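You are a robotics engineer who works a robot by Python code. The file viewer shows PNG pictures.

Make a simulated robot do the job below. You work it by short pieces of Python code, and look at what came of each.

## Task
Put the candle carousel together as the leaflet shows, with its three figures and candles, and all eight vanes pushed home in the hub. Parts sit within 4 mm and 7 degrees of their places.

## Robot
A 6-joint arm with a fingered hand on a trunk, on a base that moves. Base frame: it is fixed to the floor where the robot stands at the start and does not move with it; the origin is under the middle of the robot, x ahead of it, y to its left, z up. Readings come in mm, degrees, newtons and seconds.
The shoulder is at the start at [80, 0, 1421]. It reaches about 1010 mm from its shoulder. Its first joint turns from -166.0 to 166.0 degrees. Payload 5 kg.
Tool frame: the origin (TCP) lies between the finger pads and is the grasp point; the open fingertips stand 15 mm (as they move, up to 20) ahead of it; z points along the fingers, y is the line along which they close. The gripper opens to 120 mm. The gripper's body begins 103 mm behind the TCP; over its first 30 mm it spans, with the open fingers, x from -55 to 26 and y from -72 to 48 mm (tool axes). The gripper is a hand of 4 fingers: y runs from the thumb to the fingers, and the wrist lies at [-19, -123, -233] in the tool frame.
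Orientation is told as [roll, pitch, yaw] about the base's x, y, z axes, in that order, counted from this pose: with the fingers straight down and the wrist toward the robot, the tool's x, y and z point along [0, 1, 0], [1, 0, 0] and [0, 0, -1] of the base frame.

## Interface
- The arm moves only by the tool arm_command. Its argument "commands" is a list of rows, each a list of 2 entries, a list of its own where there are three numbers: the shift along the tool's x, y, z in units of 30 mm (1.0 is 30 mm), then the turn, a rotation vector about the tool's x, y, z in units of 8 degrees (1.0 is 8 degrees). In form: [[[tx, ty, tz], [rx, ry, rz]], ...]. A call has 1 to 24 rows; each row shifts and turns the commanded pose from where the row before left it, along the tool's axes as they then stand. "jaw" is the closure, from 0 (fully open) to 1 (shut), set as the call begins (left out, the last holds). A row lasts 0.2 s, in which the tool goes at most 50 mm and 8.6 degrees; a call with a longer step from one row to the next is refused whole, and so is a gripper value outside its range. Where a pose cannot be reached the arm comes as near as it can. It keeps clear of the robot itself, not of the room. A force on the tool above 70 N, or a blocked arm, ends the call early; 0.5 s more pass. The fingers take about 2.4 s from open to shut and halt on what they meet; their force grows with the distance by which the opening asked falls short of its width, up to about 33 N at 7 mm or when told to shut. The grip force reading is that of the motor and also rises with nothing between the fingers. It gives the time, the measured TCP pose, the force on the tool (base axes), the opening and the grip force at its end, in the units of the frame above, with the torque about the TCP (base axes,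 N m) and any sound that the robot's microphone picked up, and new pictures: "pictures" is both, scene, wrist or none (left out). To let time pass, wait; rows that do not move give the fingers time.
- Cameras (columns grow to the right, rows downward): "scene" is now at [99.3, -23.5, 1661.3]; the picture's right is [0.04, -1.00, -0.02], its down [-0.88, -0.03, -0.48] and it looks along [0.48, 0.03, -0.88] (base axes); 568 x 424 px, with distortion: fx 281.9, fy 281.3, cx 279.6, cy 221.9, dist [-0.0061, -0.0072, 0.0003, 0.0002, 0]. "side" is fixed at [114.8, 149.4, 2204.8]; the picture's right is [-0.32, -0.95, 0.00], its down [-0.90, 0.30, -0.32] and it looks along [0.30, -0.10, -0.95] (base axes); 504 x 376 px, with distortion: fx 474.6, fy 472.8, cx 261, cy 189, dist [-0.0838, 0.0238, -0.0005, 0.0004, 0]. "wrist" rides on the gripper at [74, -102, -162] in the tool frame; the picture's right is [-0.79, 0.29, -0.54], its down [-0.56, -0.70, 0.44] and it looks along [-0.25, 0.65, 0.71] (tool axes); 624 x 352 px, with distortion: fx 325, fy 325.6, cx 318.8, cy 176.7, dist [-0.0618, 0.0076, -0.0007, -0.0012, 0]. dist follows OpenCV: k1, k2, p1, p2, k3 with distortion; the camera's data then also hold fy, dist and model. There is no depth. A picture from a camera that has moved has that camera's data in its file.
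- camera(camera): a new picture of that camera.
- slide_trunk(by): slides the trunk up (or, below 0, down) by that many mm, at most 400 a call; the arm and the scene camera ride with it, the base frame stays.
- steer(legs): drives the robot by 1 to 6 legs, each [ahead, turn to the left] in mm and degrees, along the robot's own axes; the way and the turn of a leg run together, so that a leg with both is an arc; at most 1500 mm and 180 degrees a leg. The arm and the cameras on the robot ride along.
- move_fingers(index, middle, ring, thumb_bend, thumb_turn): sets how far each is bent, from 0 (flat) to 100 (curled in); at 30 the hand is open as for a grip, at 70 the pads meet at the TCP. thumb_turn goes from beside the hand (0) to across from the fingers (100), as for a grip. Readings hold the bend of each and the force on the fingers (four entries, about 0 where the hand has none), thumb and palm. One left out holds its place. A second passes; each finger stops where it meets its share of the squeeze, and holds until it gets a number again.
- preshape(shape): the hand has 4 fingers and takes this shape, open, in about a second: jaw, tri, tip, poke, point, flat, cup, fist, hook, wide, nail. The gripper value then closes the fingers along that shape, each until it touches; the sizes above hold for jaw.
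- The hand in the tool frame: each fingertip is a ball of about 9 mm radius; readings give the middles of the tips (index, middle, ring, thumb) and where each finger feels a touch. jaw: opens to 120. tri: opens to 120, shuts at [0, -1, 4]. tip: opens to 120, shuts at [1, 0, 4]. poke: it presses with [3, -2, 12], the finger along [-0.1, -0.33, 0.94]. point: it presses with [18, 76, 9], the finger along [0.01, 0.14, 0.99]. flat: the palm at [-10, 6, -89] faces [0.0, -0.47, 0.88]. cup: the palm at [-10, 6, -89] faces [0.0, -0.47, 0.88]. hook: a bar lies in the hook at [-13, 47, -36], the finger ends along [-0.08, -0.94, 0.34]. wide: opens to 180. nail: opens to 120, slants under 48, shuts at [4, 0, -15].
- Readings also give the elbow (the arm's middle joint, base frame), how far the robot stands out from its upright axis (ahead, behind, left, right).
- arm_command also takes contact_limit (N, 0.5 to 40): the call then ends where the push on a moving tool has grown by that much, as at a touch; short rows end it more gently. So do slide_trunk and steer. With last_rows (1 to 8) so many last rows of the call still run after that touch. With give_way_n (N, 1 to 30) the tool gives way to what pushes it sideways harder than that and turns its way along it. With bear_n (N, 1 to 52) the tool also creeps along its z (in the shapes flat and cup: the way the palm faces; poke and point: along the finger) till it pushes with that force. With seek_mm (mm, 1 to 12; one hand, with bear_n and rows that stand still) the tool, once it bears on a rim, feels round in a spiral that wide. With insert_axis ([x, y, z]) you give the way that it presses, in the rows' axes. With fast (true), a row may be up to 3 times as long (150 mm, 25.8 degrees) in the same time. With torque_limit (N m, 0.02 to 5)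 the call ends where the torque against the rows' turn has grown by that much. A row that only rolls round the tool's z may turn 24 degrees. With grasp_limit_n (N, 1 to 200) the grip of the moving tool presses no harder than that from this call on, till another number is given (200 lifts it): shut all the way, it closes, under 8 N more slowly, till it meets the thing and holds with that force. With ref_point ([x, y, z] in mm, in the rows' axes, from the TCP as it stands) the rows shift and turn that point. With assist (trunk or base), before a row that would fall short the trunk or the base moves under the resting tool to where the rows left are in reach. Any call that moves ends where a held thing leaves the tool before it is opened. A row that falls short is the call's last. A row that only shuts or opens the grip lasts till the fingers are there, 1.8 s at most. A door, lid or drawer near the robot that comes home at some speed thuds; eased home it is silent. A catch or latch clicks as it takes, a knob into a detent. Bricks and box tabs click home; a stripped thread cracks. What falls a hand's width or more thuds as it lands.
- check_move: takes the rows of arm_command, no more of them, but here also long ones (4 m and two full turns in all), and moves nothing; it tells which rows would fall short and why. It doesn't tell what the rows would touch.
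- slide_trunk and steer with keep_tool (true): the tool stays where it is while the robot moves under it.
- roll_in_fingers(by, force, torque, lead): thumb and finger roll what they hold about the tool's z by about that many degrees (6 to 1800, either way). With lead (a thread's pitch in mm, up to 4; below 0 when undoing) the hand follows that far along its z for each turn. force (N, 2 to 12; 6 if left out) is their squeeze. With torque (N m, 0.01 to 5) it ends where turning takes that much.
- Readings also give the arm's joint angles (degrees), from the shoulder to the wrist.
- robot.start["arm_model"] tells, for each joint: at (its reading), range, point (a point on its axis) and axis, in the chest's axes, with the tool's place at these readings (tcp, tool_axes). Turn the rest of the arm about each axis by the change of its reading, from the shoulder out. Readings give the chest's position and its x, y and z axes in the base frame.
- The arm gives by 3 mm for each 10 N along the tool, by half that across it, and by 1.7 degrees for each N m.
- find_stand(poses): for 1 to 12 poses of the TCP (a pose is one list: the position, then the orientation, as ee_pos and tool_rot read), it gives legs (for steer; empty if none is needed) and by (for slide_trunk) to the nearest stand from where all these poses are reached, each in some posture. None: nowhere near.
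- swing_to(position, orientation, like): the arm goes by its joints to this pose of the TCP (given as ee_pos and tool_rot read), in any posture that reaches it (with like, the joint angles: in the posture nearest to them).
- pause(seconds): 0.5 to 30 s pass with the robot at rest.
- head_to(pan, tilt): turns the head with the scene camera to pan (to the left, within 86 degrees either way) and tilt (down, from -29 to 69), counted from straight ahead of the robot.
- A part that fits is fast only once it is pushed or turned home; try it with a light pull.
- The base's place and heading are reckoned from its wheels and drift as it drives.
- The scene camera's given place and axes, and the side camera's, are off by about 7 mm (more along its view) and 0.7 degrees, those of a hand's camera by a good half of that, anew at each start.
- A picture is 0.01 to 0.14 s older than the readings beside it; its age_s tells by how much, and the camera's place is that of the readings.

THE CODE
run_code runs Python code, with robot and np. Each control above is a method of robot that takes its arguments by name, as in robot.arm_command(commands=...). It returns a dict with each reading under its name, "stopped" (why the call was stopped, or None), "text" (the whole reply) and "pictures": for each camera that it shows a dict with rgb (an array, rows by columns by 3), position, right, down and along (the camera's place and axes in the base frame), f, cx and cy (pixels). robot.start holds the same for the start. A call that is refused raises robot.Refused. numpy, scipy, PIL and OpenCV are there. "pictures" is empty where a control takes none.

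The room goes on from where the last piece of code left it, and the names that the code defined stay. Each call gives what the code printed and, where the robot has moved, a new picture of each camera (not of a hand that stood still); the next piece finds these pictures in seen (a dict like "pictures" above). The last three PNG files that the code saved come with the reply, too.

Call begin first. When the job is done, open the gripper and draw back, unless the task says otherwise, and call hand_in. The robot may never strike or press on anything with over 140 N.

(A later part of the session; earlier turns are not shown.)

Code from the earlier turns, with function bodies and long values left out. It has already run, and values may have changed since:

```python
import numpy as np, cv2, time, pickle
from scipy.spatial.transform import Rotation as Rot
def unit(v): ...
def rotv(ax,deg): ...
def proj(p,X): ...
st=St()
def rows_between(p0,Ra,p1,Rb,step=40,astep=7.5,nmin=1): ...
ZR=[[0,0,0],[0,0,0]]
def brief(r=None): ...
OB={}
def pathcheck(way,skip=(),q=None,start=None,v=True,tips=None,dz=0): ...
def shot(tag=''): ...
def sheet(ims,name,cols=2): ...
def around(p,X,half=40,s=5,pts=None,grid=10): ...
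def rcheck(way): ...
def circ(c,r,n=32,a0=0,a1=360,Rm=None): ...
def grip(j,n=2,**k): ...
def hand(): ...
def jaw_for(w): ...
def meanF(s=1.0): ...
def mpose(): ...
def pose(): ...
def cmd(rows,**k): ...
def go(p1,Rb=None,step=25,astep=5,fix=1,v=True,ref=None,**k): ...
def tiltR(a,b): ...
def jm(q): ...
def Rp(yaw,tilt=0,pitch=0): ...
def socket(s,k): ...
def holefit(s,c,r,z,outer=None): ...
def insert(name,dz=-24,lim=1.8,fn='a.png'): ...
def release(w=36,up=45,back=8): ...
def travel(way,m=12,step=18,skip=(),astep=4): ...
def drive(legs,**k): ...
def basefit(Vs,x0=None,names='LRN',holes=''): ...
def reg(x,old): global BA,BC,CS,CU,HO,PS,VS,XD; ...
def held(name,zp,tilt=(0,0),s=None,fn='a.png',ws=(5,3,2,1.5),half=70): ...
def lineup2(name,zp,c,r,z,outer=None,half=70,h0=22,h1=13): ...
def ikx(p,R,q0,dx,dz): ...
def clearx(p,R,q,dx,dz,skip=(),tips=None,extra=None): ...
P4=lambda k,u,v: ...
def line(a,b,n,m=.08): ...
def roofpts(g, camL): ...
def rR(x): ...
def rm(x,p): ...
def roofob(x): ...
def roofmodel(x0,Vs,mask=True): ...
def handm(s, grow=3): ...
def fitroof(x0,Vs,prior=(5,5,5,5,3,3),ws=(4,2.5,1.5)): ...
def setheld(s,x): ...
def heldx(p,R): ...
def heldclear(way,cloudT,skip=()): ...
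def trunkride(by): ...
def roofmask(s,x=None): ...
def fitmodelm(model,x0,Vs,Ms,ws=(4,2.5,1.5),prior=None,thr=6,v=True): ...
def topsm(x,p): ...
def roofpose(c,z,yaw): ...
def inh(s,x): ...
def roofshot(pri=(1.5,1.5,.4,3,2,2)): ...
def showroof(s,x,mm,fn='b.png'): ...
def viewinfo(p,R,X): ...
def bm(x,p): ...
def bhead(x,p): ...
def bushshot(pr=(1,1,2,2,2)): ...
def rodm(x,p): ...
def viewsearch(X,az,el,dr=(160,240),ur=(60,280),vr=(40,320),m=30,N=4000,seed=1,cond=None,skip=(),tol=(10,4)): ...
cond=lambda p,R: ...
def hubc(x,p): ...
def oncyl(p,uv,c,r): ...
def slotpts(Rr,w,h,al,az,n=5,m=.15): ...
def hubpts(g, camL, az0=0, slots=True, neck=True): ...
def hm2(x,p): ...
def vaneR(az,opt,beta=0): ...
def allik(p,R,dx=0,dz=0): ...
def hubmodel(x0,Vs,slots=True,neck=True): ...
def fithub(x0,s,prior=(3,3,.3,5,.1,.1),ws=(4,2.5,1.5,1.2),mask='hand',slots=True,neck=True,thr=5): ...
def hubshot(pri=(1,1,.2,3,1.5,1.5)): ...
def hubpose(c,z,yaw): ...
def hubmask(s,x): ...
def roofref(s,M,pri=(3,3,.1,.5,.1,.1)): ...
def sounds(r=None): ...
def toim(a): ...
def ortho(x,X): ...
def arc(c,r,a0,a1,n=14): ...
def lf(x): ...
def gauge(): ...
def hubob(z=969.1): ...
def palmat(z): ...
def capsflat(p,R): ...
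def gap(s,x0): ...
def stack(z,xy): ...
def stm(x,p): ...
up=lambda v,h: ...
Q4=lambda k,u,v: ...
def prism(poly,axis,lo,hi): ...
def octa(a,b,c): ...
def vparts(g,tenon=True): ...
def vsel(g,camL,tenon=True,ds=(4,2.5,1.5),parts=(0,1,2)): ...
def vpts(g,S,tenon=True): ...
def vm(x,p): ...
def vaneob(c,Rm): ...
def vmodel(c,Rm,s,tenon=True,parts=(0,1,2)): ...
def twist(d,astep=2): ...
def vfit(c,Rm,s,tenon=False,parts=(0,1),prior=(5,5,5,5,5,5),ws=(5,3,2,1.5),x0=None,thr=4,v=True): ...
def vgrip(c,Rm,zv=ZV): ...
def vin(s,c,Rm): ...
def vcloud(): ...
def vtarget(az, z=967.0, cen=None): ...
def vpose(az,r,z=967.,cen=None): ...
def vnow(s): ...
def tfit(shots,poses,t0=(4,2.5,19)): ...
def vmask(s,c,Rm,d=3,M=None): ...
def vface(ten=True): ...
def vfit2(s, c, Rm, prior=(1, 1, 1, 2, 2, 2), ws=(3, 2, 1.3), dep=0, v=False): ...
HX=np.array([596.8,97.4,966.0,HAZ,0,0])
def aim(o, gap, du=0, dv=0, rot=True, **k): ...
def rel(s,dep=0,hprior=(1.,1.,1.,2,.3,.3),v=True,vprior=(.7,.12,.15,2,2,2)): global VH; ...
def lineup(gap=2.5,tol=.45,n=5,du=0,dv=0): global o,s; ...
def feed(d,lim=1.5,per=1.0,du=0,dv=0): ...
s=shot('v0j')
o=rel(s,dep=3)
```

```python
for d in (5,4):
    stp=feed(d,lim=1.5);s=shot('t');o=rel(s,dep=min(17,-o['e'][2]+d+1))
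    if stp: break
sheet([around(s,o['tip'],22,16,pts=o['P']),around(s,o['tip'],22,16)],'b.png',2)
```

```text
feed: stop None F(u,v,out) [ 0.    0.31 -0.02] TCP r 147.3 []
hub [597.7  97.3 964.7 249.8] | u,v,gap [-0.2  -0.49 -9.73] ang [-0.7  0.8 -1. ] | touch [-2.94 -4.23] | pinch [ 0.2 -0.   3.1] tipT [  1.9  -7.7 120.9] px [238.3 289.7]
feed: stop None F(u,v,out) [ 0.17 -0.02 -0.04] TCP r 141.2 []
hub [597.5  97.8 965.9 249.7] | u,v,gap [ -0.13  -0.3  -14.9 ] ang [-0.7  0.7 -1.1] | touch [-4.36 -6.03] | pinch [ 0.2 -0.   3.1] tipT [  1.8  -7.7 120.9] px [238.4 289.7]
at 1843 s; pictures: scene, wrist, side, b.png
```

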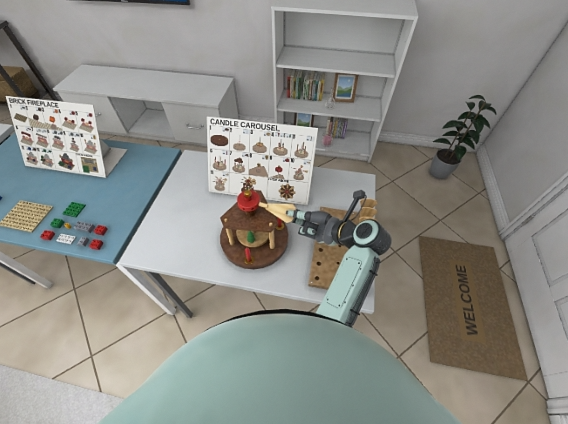

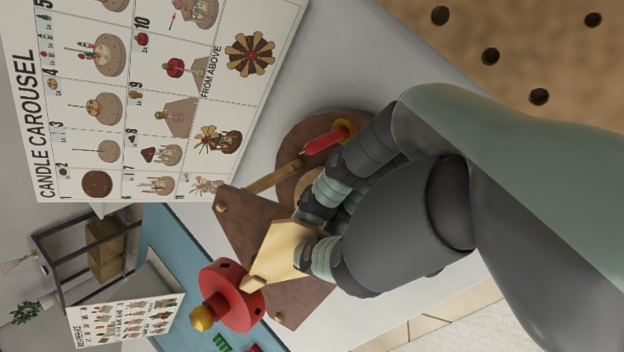

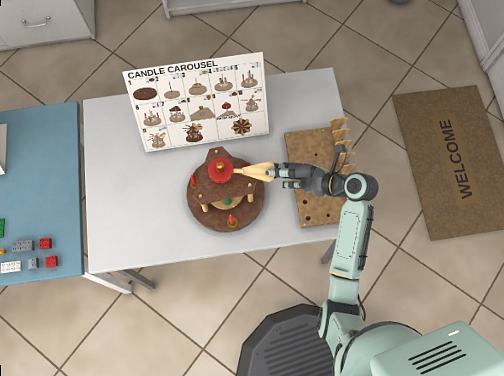

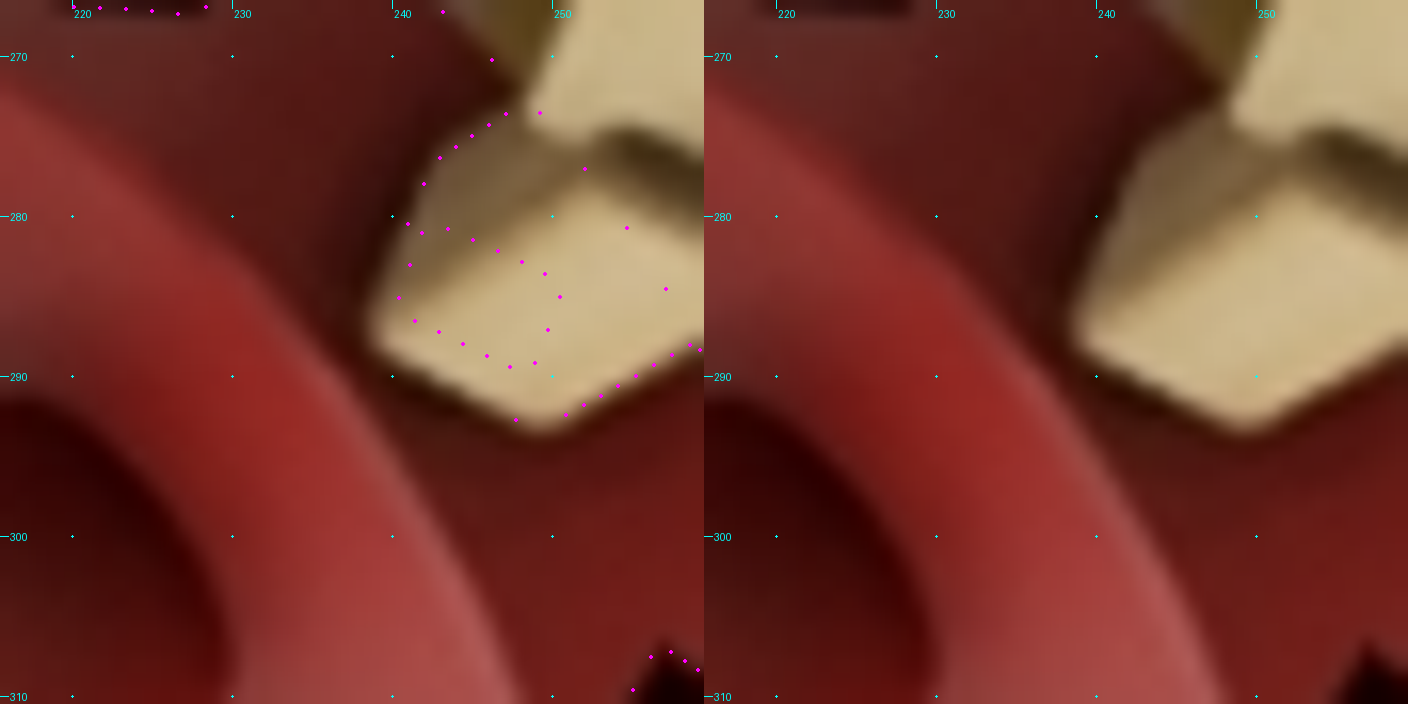

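```python
def feed(d,lim=1.5,per=1.0,du=0,dv=0):
    p,R=pose();r=cmd(rows_between(p,R,p+o['Rw']@np.array([du,dv,-d]),R,step=per),contact_limit=lim)
    stp=r['stopped'];snd=sounds(r);st.feedtext=r['text'];f=meanF();st.f=o['Rw'].T@f
    print('feed: stop',stp,'F(u,v,out)',np.round(st.f,2),'TCP r %.1f'%((mpose()[0][:2]-HX[:2])@o['Rw'][:2,2]),snd+sounds());return stp
for i in range(6):
    stp=feed(1,lim=2,per=.5);s=shot('t');o=rel(s,dep=17)
    if stp or st.f[2]>1.2: break
print(st.feedtext)
sheet([around(s,o['tip'],22,16,pts=o['P']),around(s,o['tip'],22,16)],'b.png',2)
```

```text
feed: stop None F(u,v,out) [ 0.03 -0.01  0.09] TCP r 140.3 []
hub [597.9  97.8 965.4 249.8] | u,v,gap [ -0.02  -0.29 -15.53] ang [-0.6  0.5 -1. ] | touch [-4.43 -6.27] | pinch [ 0.3 -0.   3.1] tipT [  1.3  -7.5 120.9] px [238.9 289.8]
feed: stop None F(u,v,out) [0.21 0.04 0.01] TCP r 140.2 []
hub [597.9  97.8 965.5 249.8] | u,v,gap [  0.01  -0.26 -15.64] ang [-0.6  0.6 -1. ] | touch [-4.42 -6.3 ] | pinch [ 0.2 -0.   3.1] tipT [  1.3  -7.5 120.9] px [238.9 289.8]
feed: stop None F(u,v,out) [-0.07  0.09  0.32] TCP r 141.2 []
hub [597.3  98.3 965.9 250. ] | u,v,gap [  0.22  -0.11 -15.9 ] ang [-0.5  0.8 -1.1] | touch [-4.24 -6.27] | pinch [ 0.2 -0.   3.1] tipT [  1.4  -7.5 120.9] px [238.8 289.7]
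feed: stop None F(u,v,out) [0.27 0.02 0.01] TCP r 141.2 []
hub [597.6  97.9 964.8 250.3] | u,v,gap [  0.13  -0.17 -15.94] ang [-0.8  1.  -1.2] | touch [-4.29 -6.33] | pinch [ 0.2 -0.   3.1] tipT [  1.3  -8.4 120.8] px [238.5 290.6]
feed: stop None F(u,v,out) [-0.2   0.04  0.39] TCP r 137.6 []
hub [599.   99.7 965.3 249.6] | u,v,gap [  0.18  -0.2  -15.93] ang [-0.6  0.5 -1.2] | touch [-4.35 -6.33] | pinch [ 0.2 -0.   3.1] tipT [  1.5  -7.4 120.9] px [238.8 289.6]
feed: stop None F(u,v,out) [-0.23  0.27  0.68] TCP r 138.5 []
hub [597.2 100.1 964.9 249.1] | u,v,gap [  0.48  -0.2  -16.38] ang [-1.3  0.  -1.1] | touch [-4.34 -6.36] | pinch [-0.2 -0.1  3.2] tipT [  1.   -8.4 120.9] px [238.8 290.8]
clock: 1852.2
ee_pos: [548.4, -31.7, 962.7]
tool_rot: [84.0, 63.2, -26.9]
force: [0.0, -0.6, -0.2]
moment: [0.01, -0.01, -0.01]
gripper_width: 1.9
finger_force: 12.1
shape: tri
bend: [70.0, 70.0, 100.0, 69.0, 100.0]
finger forces: [5.7, 5.5, 0.0, 0.0, 11.2, 0.0]
fingertips: [[11.3, 7.2, 4.4], [-11.8, 8.1, 3.6], [-32.6, -5.1, -77.7], [0.4, -9.6, 3.9]]
touch: [[11.3, 0.6, 3.7], [-11.4, 0.6, 3.1], -, [-0.5, -2.4, 2.8]]
joint angles: [27.2, 8.9, 0.0, 101.9, 52.3, -91.8, 80.7]
elbow: [102.6, -48.1, 992.1]
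joints allow a turn about the tool's z of: [40.0, -140.0]
trunk travel left (down, up): [-670.0, 170.0]
robot x, y, heading: [-66.6, -1.1, -0.9]
stands out: [645.0, 296.0, 338.0, 340.0]
chest position: [-65.6, -18.5, 1391.2]
chest axes: [[1.0, -0.0097, -0.0019], [0.0097, 0.9999, 0.013], [0.0018, -0.013, 0.9999]]
head pan, tilt: [2.0, 55.0]
at 1853 s; pictures: scene, wrist, side, b.png
```

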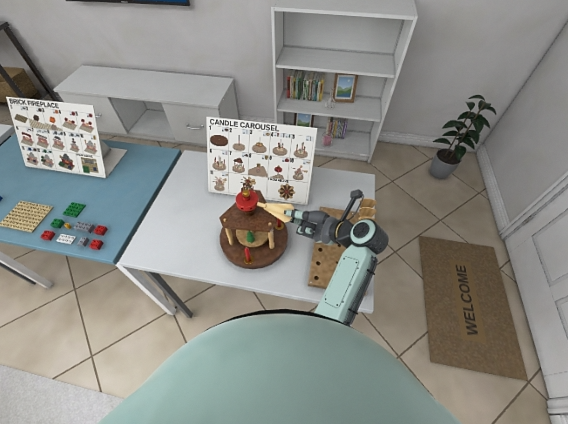

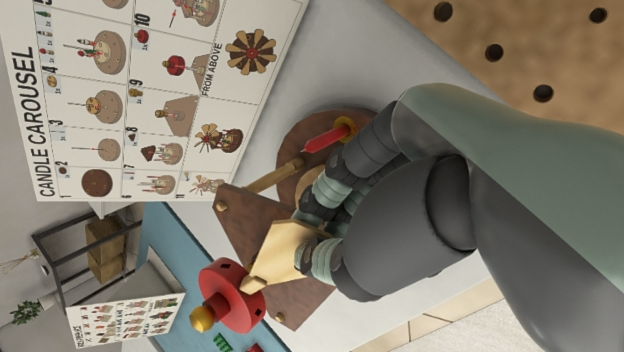

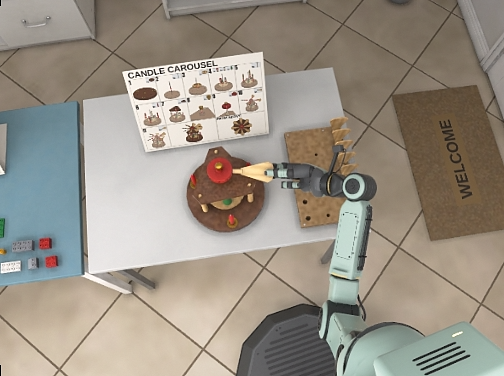

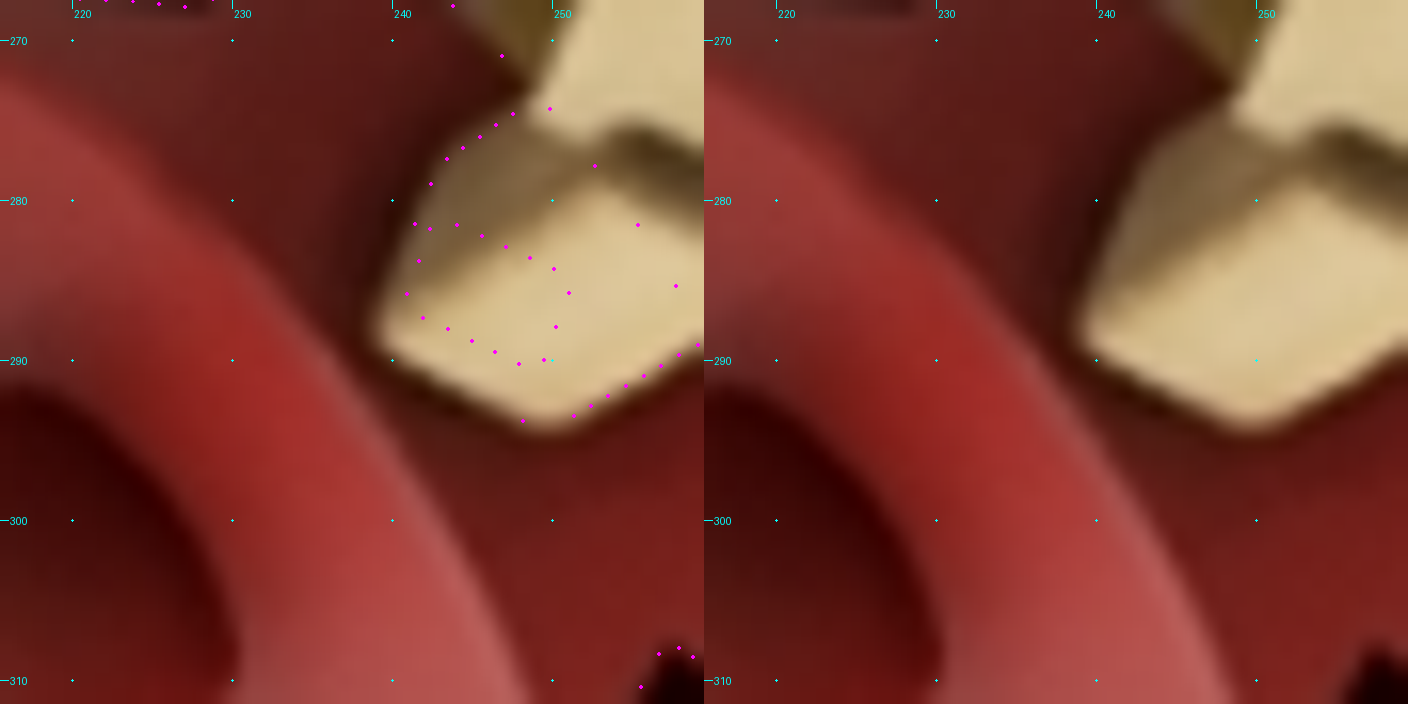

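```python
sdA=robot.camera(camera='side')['pictures']['side']
for i in range(6):
    stp=feed(1,lim=2,per=.5);s=shot('t');o=rel(s,dep=17);print('   cmd-meas',np.round(o['Rw'].T@(pose()[0]-mpose()[0]),1))
    if stp or st.f[2]>2.2: break
sheet([around(s,o['tip'],22,16,pts=o['P']),around(s,o['tip'],22,16)],'b.png',2)
```

```text
feed: stop None F(u,v,out) [-0.13 -0.11  0.07] TCP r 138.5 []
hub [597.2 100.1 964.9 249.1] | u,v,gap [  0.45  -0.23 -16.29] ang [-1.3  0.  -1.1] | touch [-4.35 -6.36] | pinch [-0.2 -0.1  3.2] tipT [  1.   -8.3 120.9] px [238.8 290.8]
   cmd-meas [-1.  -1.5 -2.5]
feed: stop None F(u,v,out) [-0.09 -0.01  0.5 ] TCP r 137.0 []
hub [597.9 101.7 964.8 249.4] | u,v,gap [  0.42  -0.36 -16.15] ang [-1.4  0.  -1.2] | touch [-4.28 -6.45] | pinch [-0.1 -0.1  3.2] tipT [  0.5  -8.8 120.9] px [239.1 291.4]
   cmd-meas [-0.  -1.1 -2. ]
feed: stop None F(u,v,out) [-0.44 -0.04  0.78] TCP r 135.5 []
hub [599.4 102.3 965.1 249.1] | u,v,gap [  0.36  -0.46 -16.09] ang [-1.2 -0.1 -0.8] | touch [-4.37 -6.52] | pinch [ 0.1 -0.1  3.2] tipT [  1.   -8.  120.9] px [239.  290.5]
   cmd-meas [-0.4 -0.8 -1.5]
feed: stop None F(u,v,out) [ 0.06 -0.08  0.98] TCP r 135.4 []
hub [599.3 102.5 965.  249.2] | u,v,gap [  0.37  -0.54 -16.02] ang [-1.1  0.1 -0.7] | touch [-4.31 -6.61] | pinch [ 0.1 -0.1  3.2] tipT [  1.1  -8.  120.9] px [238.9 290.3]
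   cmd-meas [-0.4 -0.7 -2.4]
feed: stop None F(u,v,out) [-0.27 -0.03  2.  ] TCP r 134.4 []
hub [598.1 104.2 965.7 248.8] | u,v,gap [  0.25  -0.62 -16.01] ang [-1.1 -0.4 -0.4] | touch [-4.55 -6.65] | pinch [ 0.1 -0.1  3.1] tipT [  1.   -7.4 120.9] px [239.3 289.8]
   cmd-meas [-1.2  0.8 -2.4]
feed: stop None F(u,v,out) [ 0.07 -0.05  3.88] TCP r 133.9 []
hub [599.2 104.2 965.8 248.7] | u,v,gap [  0.39  -0.45 -15.92] ang [-1.2 -0.2 -0.5] | touch [-4.36 -6.42] | pinch [ 0.1 -0.1  3.1] tipT [  1.5  -7.6 120.9] px [238.7 289.8]
   cmd-meas [-0.6  0.8 -2.9]
at 1863 s; pictures: scene, wrist, side, b.png
```

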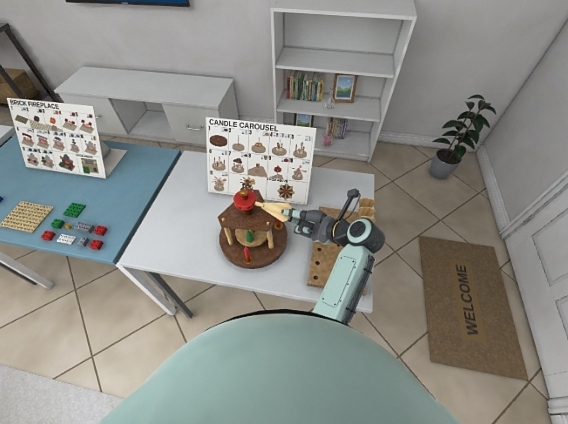

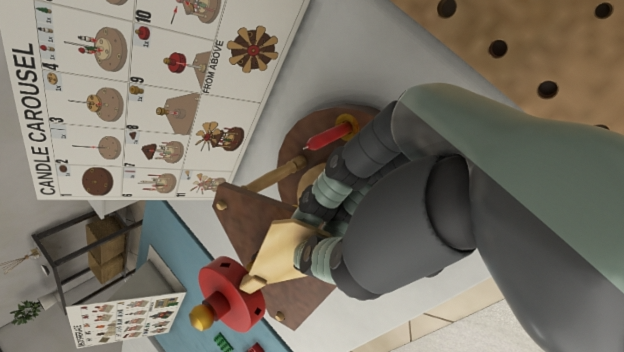

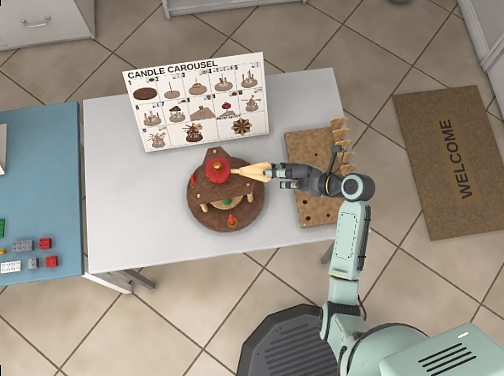

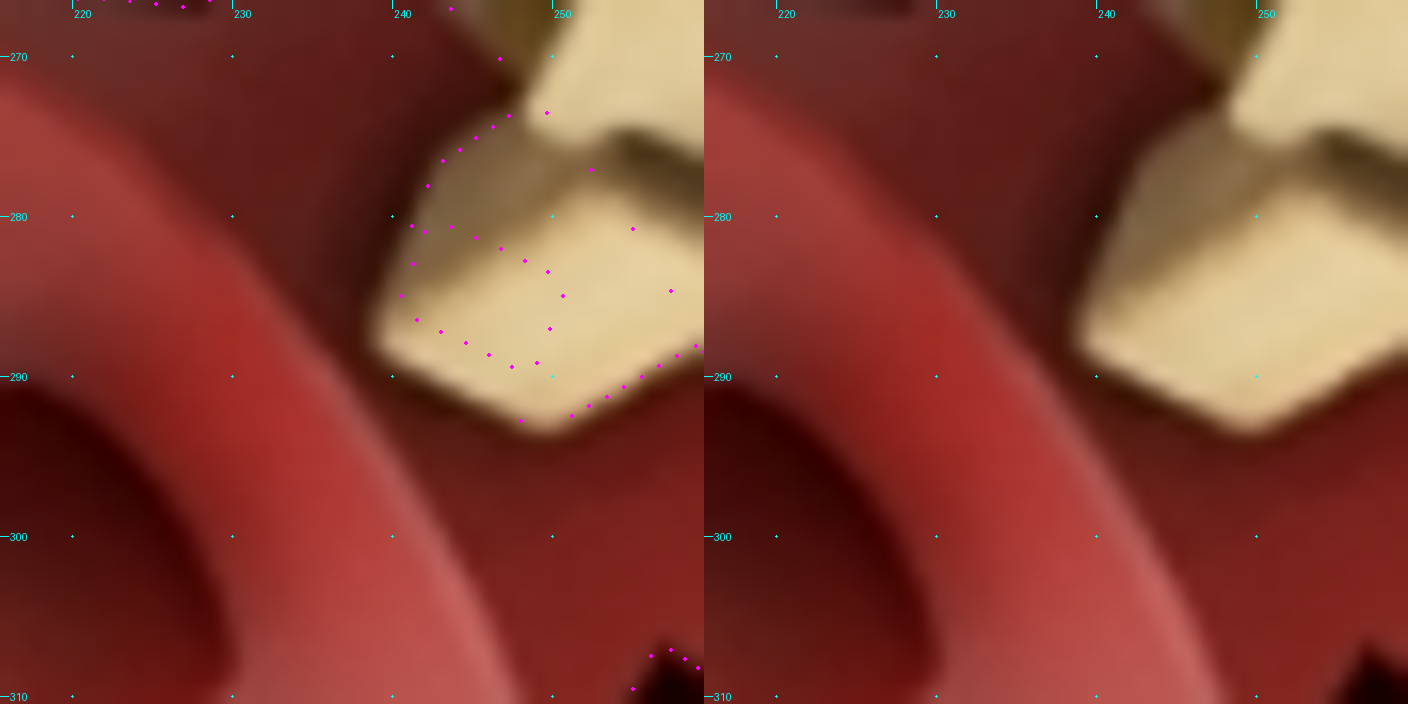

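```python
for i in range(7):
    stp=feed(-1.5,lim=4,per=.5);s=shot('t');o=rel(s,dep=17,hprior=(2,2,1,2,.5,.5))
    if o['e0'][1]>-5.9 or st.f[2]<-1.0: break
sheet([around(s,o['tip'],22,16,pts=o['P']),around(s,o['tip'],22,16)],'b.png',2)
```

```text
feed: stop None F(u,v,out) [0.02 0.17 1.73] TCP r 134.2 []
hub [599.2 104.2 965.7 248.9] | u,v,gap [  0.21  -0.69 -15.55] ang [-1.3 -0.1 -0.3] | touch [-4.39 -6.53] | pinch [ 0.1 -0.1  3.1] tipT [  1.4  -8.  120.9] px [238.6 290.2]
feed: stop None F(u,v,out) [-0.33  0.03  0.42] TCP r 134.5 []
hub [600.9 103.3 966.  249. ] | u,v,gap [  0.26  -0.57 -15.8 ] ang [-1.2 -0.2 -0.7] | touch [-4.41 -6.53] | pinch [ 0.1 -0.1  3.2] tipT [  0.9  -8.1 120.9] px [239.  290.6]
feed: stop None F(u,v,out) [0.13 0.19 0.22] TCP r 135.9 []
hub [597.9 102.5 966.1 249.1] | u,v,gap [  0.27  -0.55 -15.57] ang [-1.   0.  -0.7] | touch [-4.3  -6.45] | pinch [ 0.1 -0.1  3.2] tipT [  1.2  -7.7 120.9] px [238.9 290. ]
feed: stop None F(u,v,out) [-0.22  0.29  0.3 ] TCP r 136.4 []
hub [597.8 102.1 966.4 249.1] | u,v,gap [  0.43  -0.32 -15.99] ang [-1.1 -0.  -0.8] | touch [-4.28 -6.36] | pinch [ 0.1 -0.1  3.2] tipT [  1.2  -7.7 120.9] px [238.9 290. ]
feed: stop None F(u,v,out) [-0.09  0.37  0.1 ] TCP r 138.6 []
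hub [597.7 100.  965.2 249.3] | u,v,gap [  0.36  -0.31 -15.85] ang [-0.8  0.  -0.7] | touch [-4.29 -6.34] | pinch [ 0.  -0.1  3.2] tipT [  0.9  -7.4 120.9] px [239.3 289.8]
feed: stop None F(u,v,out) [-0.41 -0.03  0.07] TCP r 139.8 []
hub [597.2  99.4 964.3 248.7] | u,v,gap [  0.44  -0.22 -15.65] ang [-1.4 -0.4 -0.6] | touch [-4.26 -6.08] | pinch [ 0.  -0.1  3.2] tipT [  0.9  -8.4 120.9] px [238.9 290.8]
feed: stop None F(u,v,out) [ 0.02 -0.05 -0.14] TCP r 142.1 []
hub [597.4  99.  965.3 249. ] | u,v,gap [  0.32  -0.31 -14.05] ang [-1.5 -0.3 -0.7] | touch [-3.87 -5.58] | pinch [-0.  -0.1  3.2] tipT [  0.5  -8.6 120.9] px [239.1 291.3]
at 1876 s; pictures: scene, wrist, side, b.png
```

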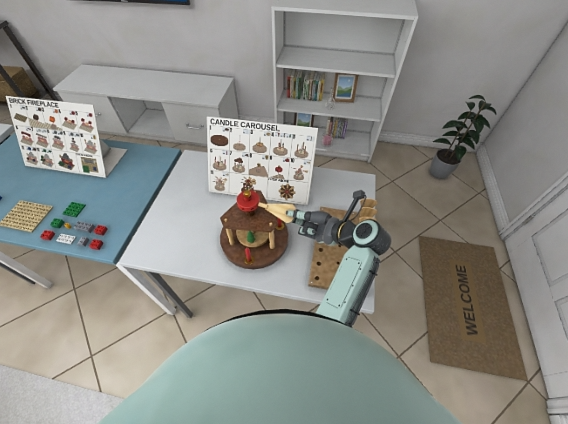

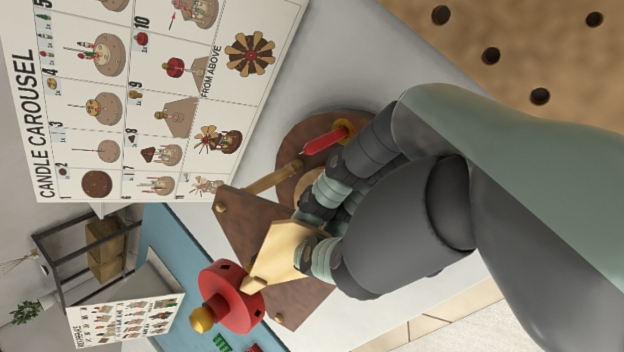

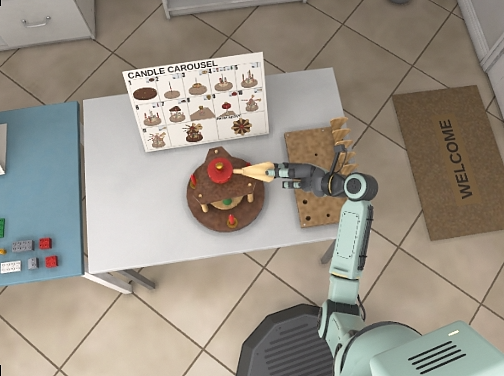

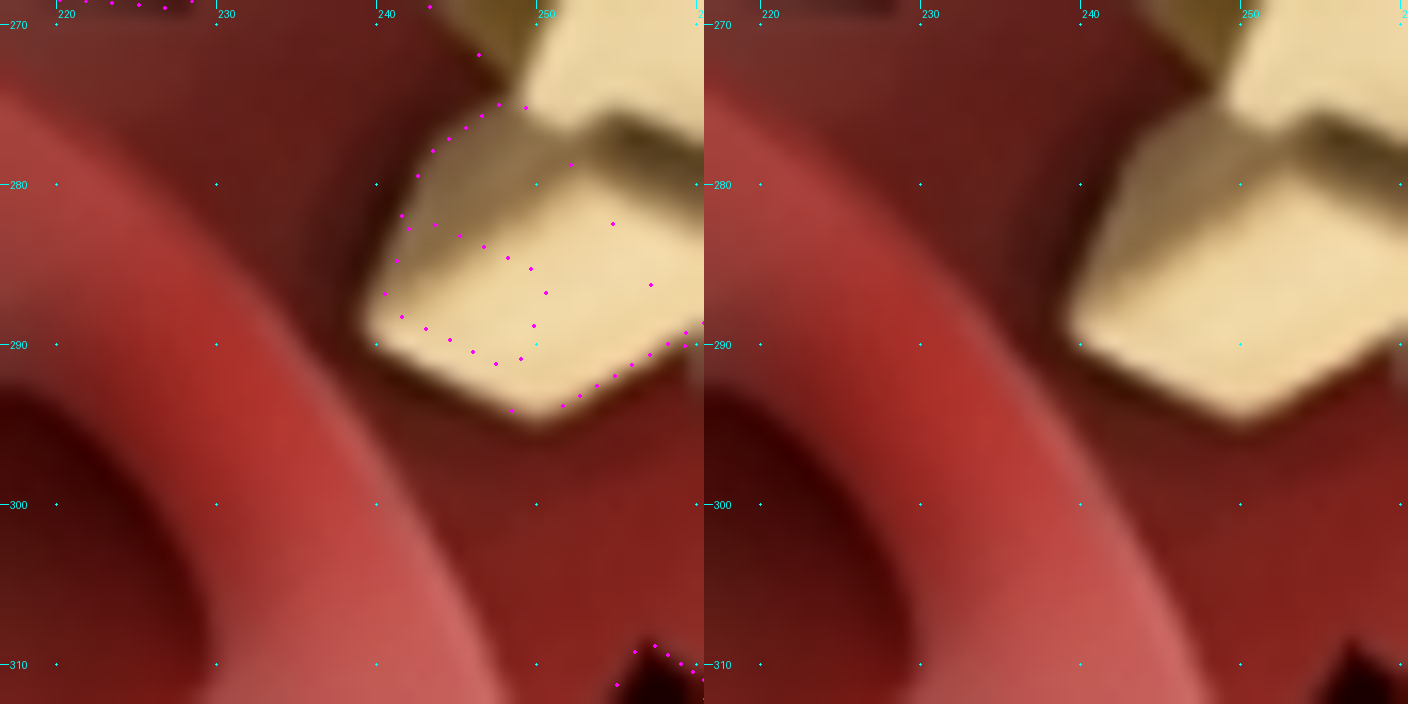

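```python
def lean(o): return float((o['xh'][:2]-HX[:2])@-o['Rw'][:2,2])
stp=feed(6,lim=2,per=1);s=shot('t');o=rel(s,dep=17,hprior=(2,2,1,2,.5,.5));print('lean',lean(o))
for i in range(4):
    if lean(o)<2.2: break
    feed(-min(2,lean(o)-1.2),lim=4,per=.5);s=shot('t');o=rel(s,dep=17,hprior=(2,2,1,2,.5,.5));print('lean',lean(o))
```

```text
feed: stop None F(u,v,out) [-0.06  0.13  0.14] TCP r 136.8 []
hub [598.4 102.2 965.6 249.5] | u,v,gap [  0.17  -0.57 -15.58] ang [-1.4 -0.  -0.6] | touch [-4.37 -6.46] | pinch [-0.  -0.1  3.2] tipT [  0.2  -8.9 120.8] px [239.3 291.7]
lean 4.312617744654836
feed: stop None F(u,v,out) [-0.11  0.29  0.26] TCP r 137.3 []
hub [597.8 101.4 965.3 249.5] | u,v,gap [  0.29  -0.3  -15.79] ang [-0.8  0.  -0.9] | touch [-4.3  -6.32] | pinch [ 0.  -0.1  3.2] tipT [  0.5  -7.7 120.9] px [239.6 290.4]
lean 3.384280540851024
feed: stop None F(u,v,out) [ 0.07  0.12 -0.04] TCP r 139.0 []
hub [596.6  99.6 965.  249.3] | u,v,gap [  0.4   -0.22 -15.89] ang [-1.3  0.  -0.7] | touch [-4.25 -6.21] | pinch [ 0.  -0.1  3.2] tipT [  0.8  -8.3 120.9] px [239.  290.8]
lean 1.3088450194906984
at 1883 s; pictures: scene, wrist, side
```

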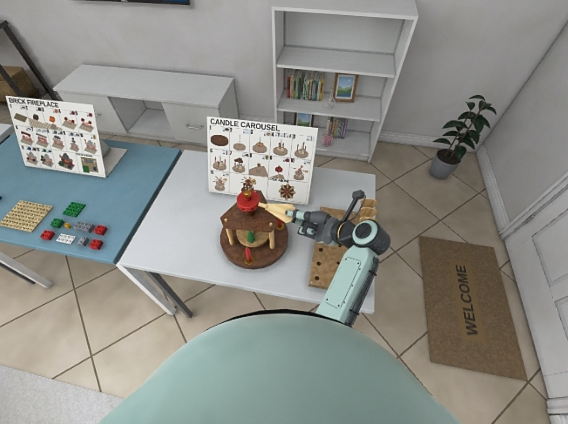

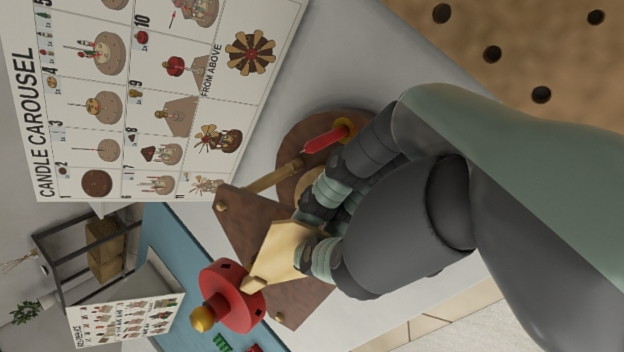

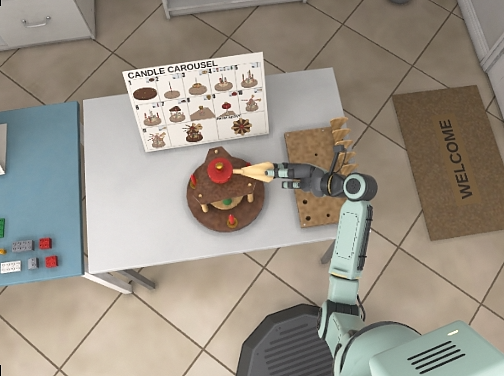

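```python
grip(jaw_for(10),n=2);grip(jaw_for(26),n=2)
s1=shot('v0r');cF,RF,PF=vfit2(s1,o['c'],o['Rm'],prior=(2,2,2,3,3,3),ws=(6,4,2.5,1.5),dep=17,v=True)
p,R=pose();go(p+o['Rw'][:,2]*35,step=5,fix=0)
s=shot('v0s')
def seatfit(s,az,hx=None,others=(),droop=2.,v=True,ws=(5,3,2,1.3)):
    # hub and one seated vane from one picture
    hx=HX.copy() if hx is None else np.array(hx,float)
    C,Rw,er=vtarget(az,hx[2],hx[:2]);et=np.cross([0,0,1],er);Rm=rotv(et,droop)@Rw;c=C+er*35.5
    c,Rm,P=vfit2(s,c,Rm,prior=(3,3,3,3,3,3),ws=ws,dep=17)
    M=vmask(s,c,Rm,2)
    for a in others:
        C,Rw,er=vtarget(a,hx[2],hx[:2]);M=M|vmask(s,C+er*35,Rw,4)
    M=((handm(s)>0)&(M==0)).astype(np.uint8);m=hubmodel(hx,[s],True,True)
    xh=fitmodelm(m,hx,[s],[M],ws=(4,2.5,1.5,1.2),prior=(2,2,2,3,1,1),thr=5,v=False)
    C,Rw,er=vtarget(xh[3]+az-hx[3],xh[2],xh[:2]);e=Rw.T@(c-C-er*35);ray=Rw.T@unit(c-s['position'])
    t=-(e[:2]@ray[:2])/(ray[:2]@ray[:2]);e2=e+t*ray
    if v: print('hub',np.round(xh,1),'shoulder',np.round(e,1),'on axis',np.round(e2,2),'droop %.1f'%-np.degrees(np.arcsin(Rm[2,2])),'az %.1f'%(np.degrees(np.arctan2(Rm[1,2],Rm[0,2]))%360))
    return np.vstack([P,m(xh,s)[0]]),xh,c,Rm
P,xh,c,Rm=seatfit(s,HX[3])
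sheet([around(s1,c+Rm[:,2]*40,88,4,pts=PF),around(s,c+Rm[:,2]*30,88,4,pts=P),around(s,c,22,16)],'b.png',2)
```

```text
w 11.3 gf 0.0 ff [0.0, 0.0, 0.0, 0.0, 0.1, 0.0] tips [[12.1, 13.7, 3.9], [-10.3, 14.1, 3.8], [-33.2, -7.7, -66.0], [0.2, -15.0, 3.3]] 
  w 26.6 gf 0.1 ff [0.1, 0.0, 0.1, 0.1, 0.0, 0.0] tips [[12.8, 21.9, 4.8], [-10.6, 21.8, 3.7], [-33.2, -7.7, -66.0], [0.1, -23.0, 3.4]] 
fit [-2.82 -7.95 13.49  1.45 -0.69 -0.52] med [(0.26, 35)]
t 1892.5 pos [535.2, -65.0, 963.8] rot [84.0, 63.3, -26.9] F [0.1, -0.3, -1.1] M [-0.02, 0.01, 0.0] w 26.6 gf 0.0 stop: None
hub [597.8  99.6 965.1 246.4   2.1  -1. ] shoulder [-7.2 -7.8 29.3] on axis [ 0.16 -0.15  6.89] droop -2.2 az 250.3
at 1893 s; pictures: scene, wrist, side, b.png
```

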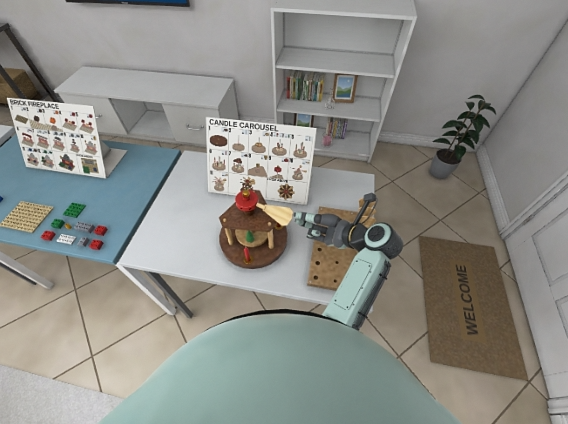

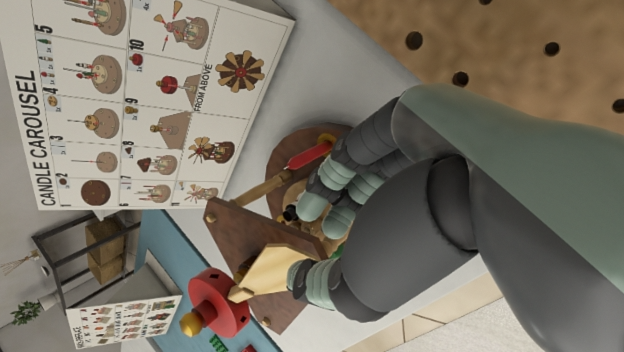

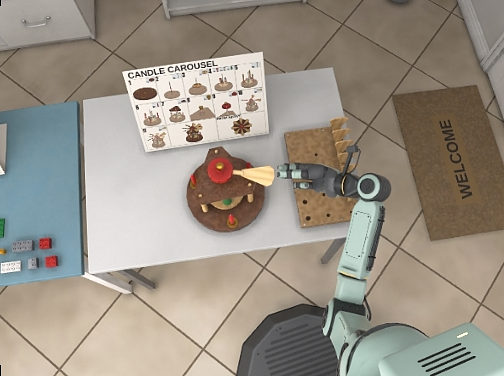

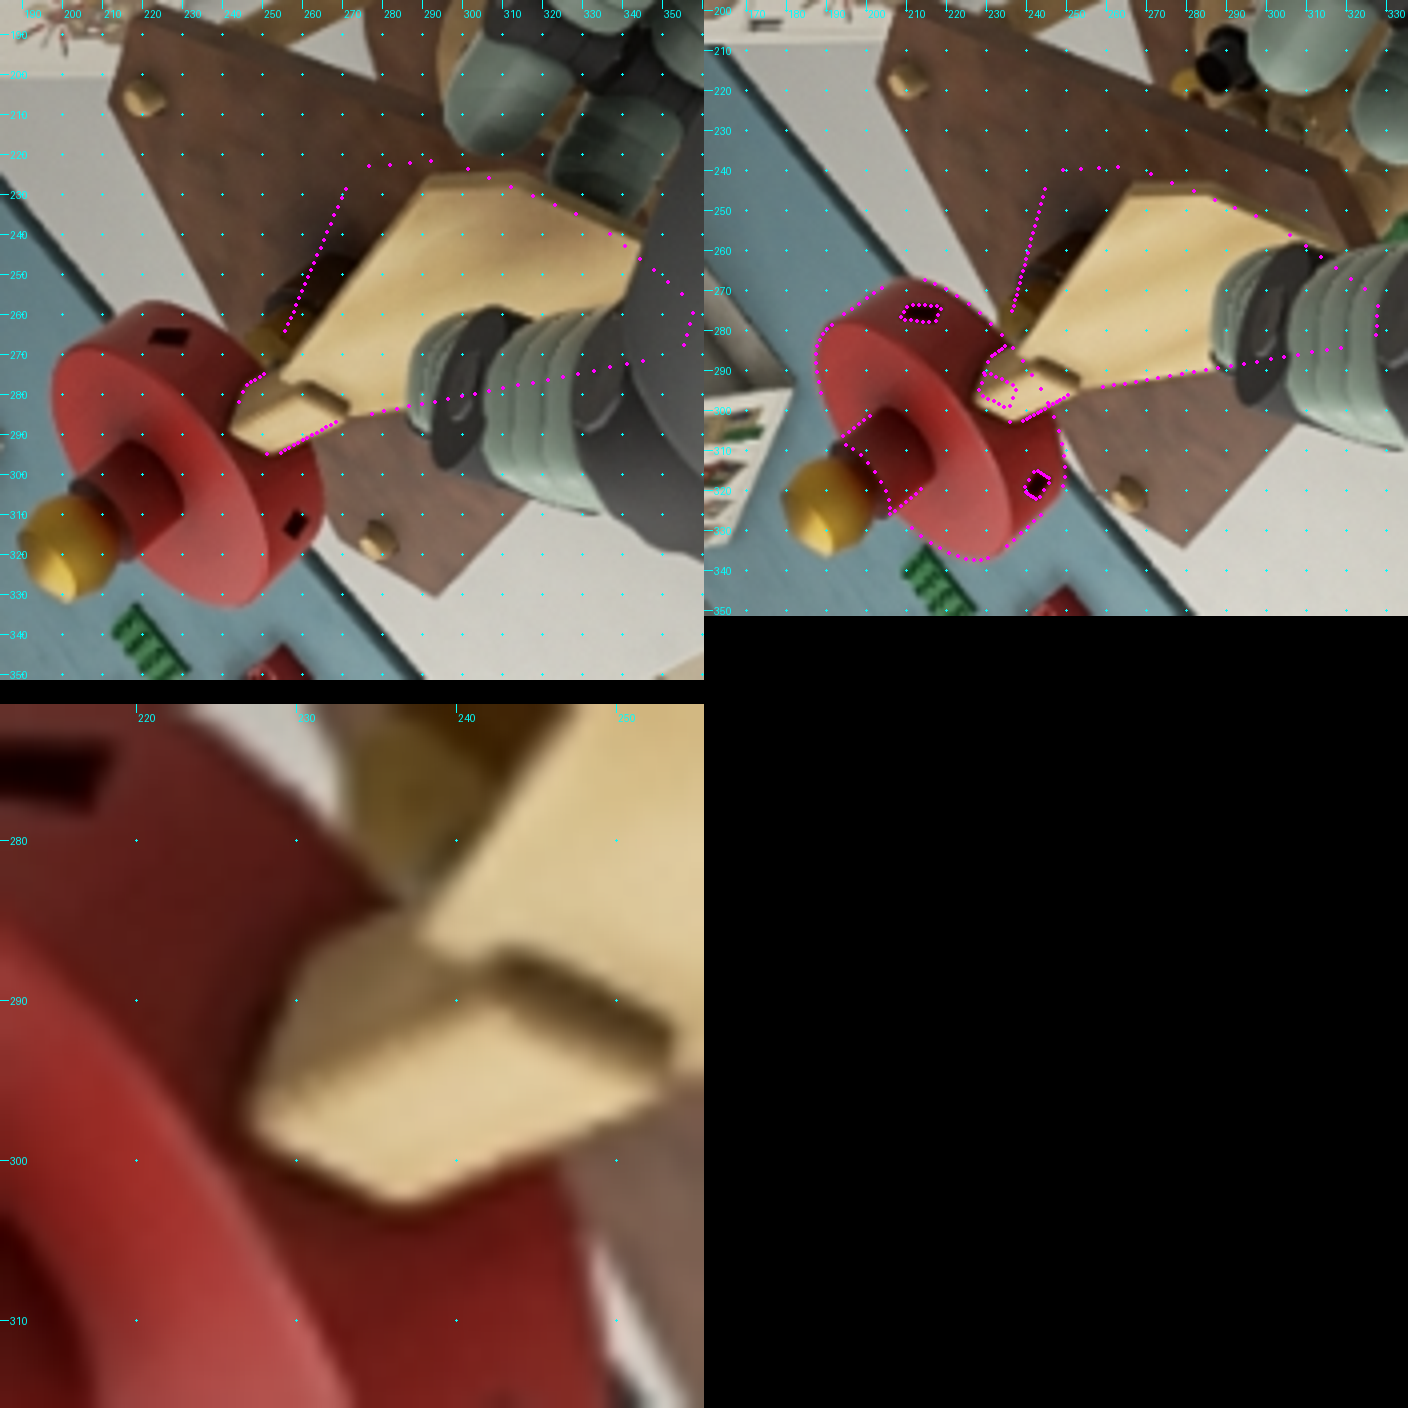

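```python
def seatfit(s,az,hx=None,others=(),v=True,ws=(4,2.5,1.5,1.3)):
    # hub and one seated vane from one picture; az: rough azimuth of that vane
    hx=HX.copy() if hx is None else np.array(hx,float);M=np.zeros((352,624),np.uint8)
    for a in (az,)+tuple(others):
        C,Rw,er=vtarget(a,hx[2],hx[:2]);M=M|vmask(s,C+er*35,rotv(np.cross([0,0,1],er),4)@Rw,5)
    M=((handm(s)>0)&(M==0)).astype(np.uint8);m=hubmodel(hx,[s],True,True)
    xh=fitmodelm(m,hx,[s],[M],ws=(6,4,2.5,1.5,1.2),prior=(2,2,2,5,2,2),thr=5,v=False)
    C,Rw,er=vtarget(xh[3]+az-hx[3],xh[2],xh[:2]);Th=tiltR(xh[4],xh[5]);Rw=Th@Rw;er=Th@er;best=None
    for dr in (0,2,4):
        c,Rm,P=vfit2(s,C+er*35.5,rotv(np.cross([0,0,1],er),dr)@Rw,prior=(.6,.6,.6,3,3,2),ws=ws,dep=17)
        sc=score(s,P)
        if best is None or sc>best[0]: best=(sc,c,Rm,P)
    sc,c,Rm,P=best
    e=Rw.T@(c-C-er*35);ray=Rw.T@unit(c-s['position'])
    t=-(e[:2]@ray[:2])/(ray[:2]@ray[:2]);e2=e+t*ray
    if v: print('hub',np.round(xh,1),'shoulder',np.round(e,1),'on axis',np.round(e2,2),'droop %.1f'%-np.degrees(np.arcsin(Rm[2,2])),'az %.1f'%(np.degrees(np.arctan2(Rm[1,2],Rm[0,2]))%360),'vs hub',np.round(Rot.from_matrix(Rw.T@Rm).as_rotvec(degrees=True),1))
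    return np.vstack([P,m(xh,s)[0]]),xh,c,Rm
from scipy import ndimage as ndi
def score(s,P):
    if '_g' not in s:
        I=s['rgb'].astype(float);s['_g']=np.sqrt(sum(ndi.gaussian_gradient_magnitude(I[...,k],.8)**2 for k in range(3)))
    uv=proj(s,P);M=handm(s)[np.clip(uv[:,1].astype(int),0,351),np.clip(uv[:,0].astype(int),0,623)]>0
    return float(np.mean(np.minimum(ndi.map_coordinates(s['_g'],[uv[M,1],uv[M,0]],order=1),30)))
hx=np.r_[597.5,98.5,965.3,246.4,0,0]
P1,xh1,c1,Rm1=seatfit(s1,246.4,hx)
P,xh,c,Rm=seatfit(s,246.4,hx)
sheet([around(s1,c+Rm[:,2]*40,88,4,pts=P1),around(s,c+Rm[:,2]*30,88,4,pts=P)],'b.png',2)
```

```text
hub [596.7  99.3 965.3 246.3   1.9  -0.9] shoulder [ 0.2 -0.3  2. ] on axis [ 0.28 -0.27  1.89] droop 6.3 az 246.1 vs hub [-3.6  2.2 -1.7]
hub [597.8  99.7 965.1 246.5   2.2  -1. ] shoulder [ 0.5 -0.2  0.9] on axis [ 0.35 -0.33  1.27] droop 5.3 az 245.9 vs hub [-2.2  2.   0.5]
at 1893 s; pictures: b.png
```

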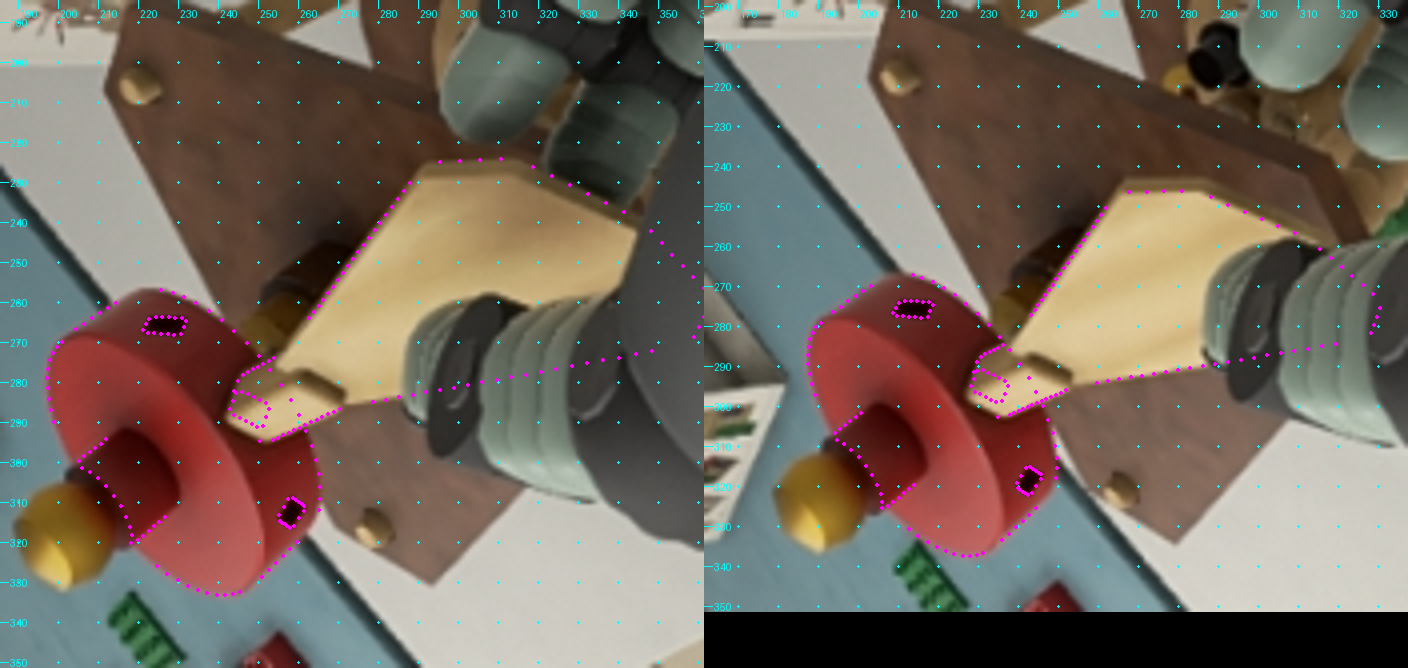

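```python
OCC=[0];HX=np.r_[597.3,98.2,965.5,246.4,2.1,-1.0]   # slot j at HX[3]+45j
def slotframe(x,j,droop=0):
    C,Rw,er=vtarget(x[3]+45*j,x[2],x[:2]);Th=tiltR(x[4],x[5]);Rd=rotv(np.cross([0,0,1],er),droop)
    return C+Th@er*35,Th@Rd@Rw
def setob():
    for j in range(8): OB.pop('rv%d'%j,None)
    for j in OCC: OB['rv%d'%j]=vaneob(*slotframe(HX,j,3))
    OB['hub']=hubob(966.)
setob()
ring=np.vstack([circ([*HX[:2],z],r,90)[0] for z,r in ((935,137),(950,152),(966,152),(985,137))])
from scipy.spatial import cKDTree
for k in ('leaf','candL','candR','candN','roof','vane7'): print(k,cKDTree(OB[k]).query(ring)[0].min().round(1))
p,R=pose()
def mid(Ra,Rb,t=.5): return Ra@Rot.from_rotvec(Rot.from_matrix(Ra.T@Rb).as_rotvec()*t).as_matrix()
for y0 in (-30,60):
    Rk=Rp(y0,0);Rw1=Rp(0 if y0<0 else 20,0)
    way=[(p+[-5,-15,55],mid(R,Rw1,.2)),(np.array([590,-40,1055.]),Rw1),(np.array([597,97,1050.]),Rk)]
    pathcheck(way);print(rcheck(way))
```

```text
leaf 135.7
candL 89.0
candR 89.1
candN 88.4
roof 46.9
vane7 258.4
[ 530.82  -80.37 1019.4 ] [ 62.19  48.25 -32.4 ] clear (20.9, 'f1', 'rv0') ikerr 0.0 jump 4 [  30.44   16.88    0.    108.19   46.4  -106.61   67.21]
[ 590.  -40. 1055.] [ 0.05 -2.86 -1.91] clear (45.5, 'f1', 'rv0') ikerr 0.0 jump 5 [   3.78   24.61    0.    117.79    0.93 -102.5    -2.2 ]
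[ 597.   97. 1050.] [  0.05  -2.86 -31.91] clear (35.5, 'th', 'hub') ikerr 0.0 jump 7 [ -21.2    28.79    0.    108.09  -32.92 -107.     33.92]
(True, 'every row is in reach')
[ 530.82  -80.37 1019.4 ] [ 65.41  46.26 -26.56] clear (19.2, 'f1', 'rv0') ikerr 0.0 jump 4 [  31.28   17.35    0.    105.81   49.4  -105.83   62.65]
[ 590.  -40. 1055.] [ 0.05 -2.86 18.09] clear (44.4, 'f1', 'rv0') ikerr 0.0 jump 5 [   9.26   26.6     0.    114.23   17.3  -103.8   -18.39]
[ 597.   97. 1050.] [ 0.05 -2.86 58.09] clear (32.6, 'f0', 'hub') ikerr 0.0 jump 4 [   0.08   33.26    0.    100.15   34.09 -106.96  -40.88]
(True, 'every row is in reach')
at 1893 s; pictures: scene, wrist, side
```

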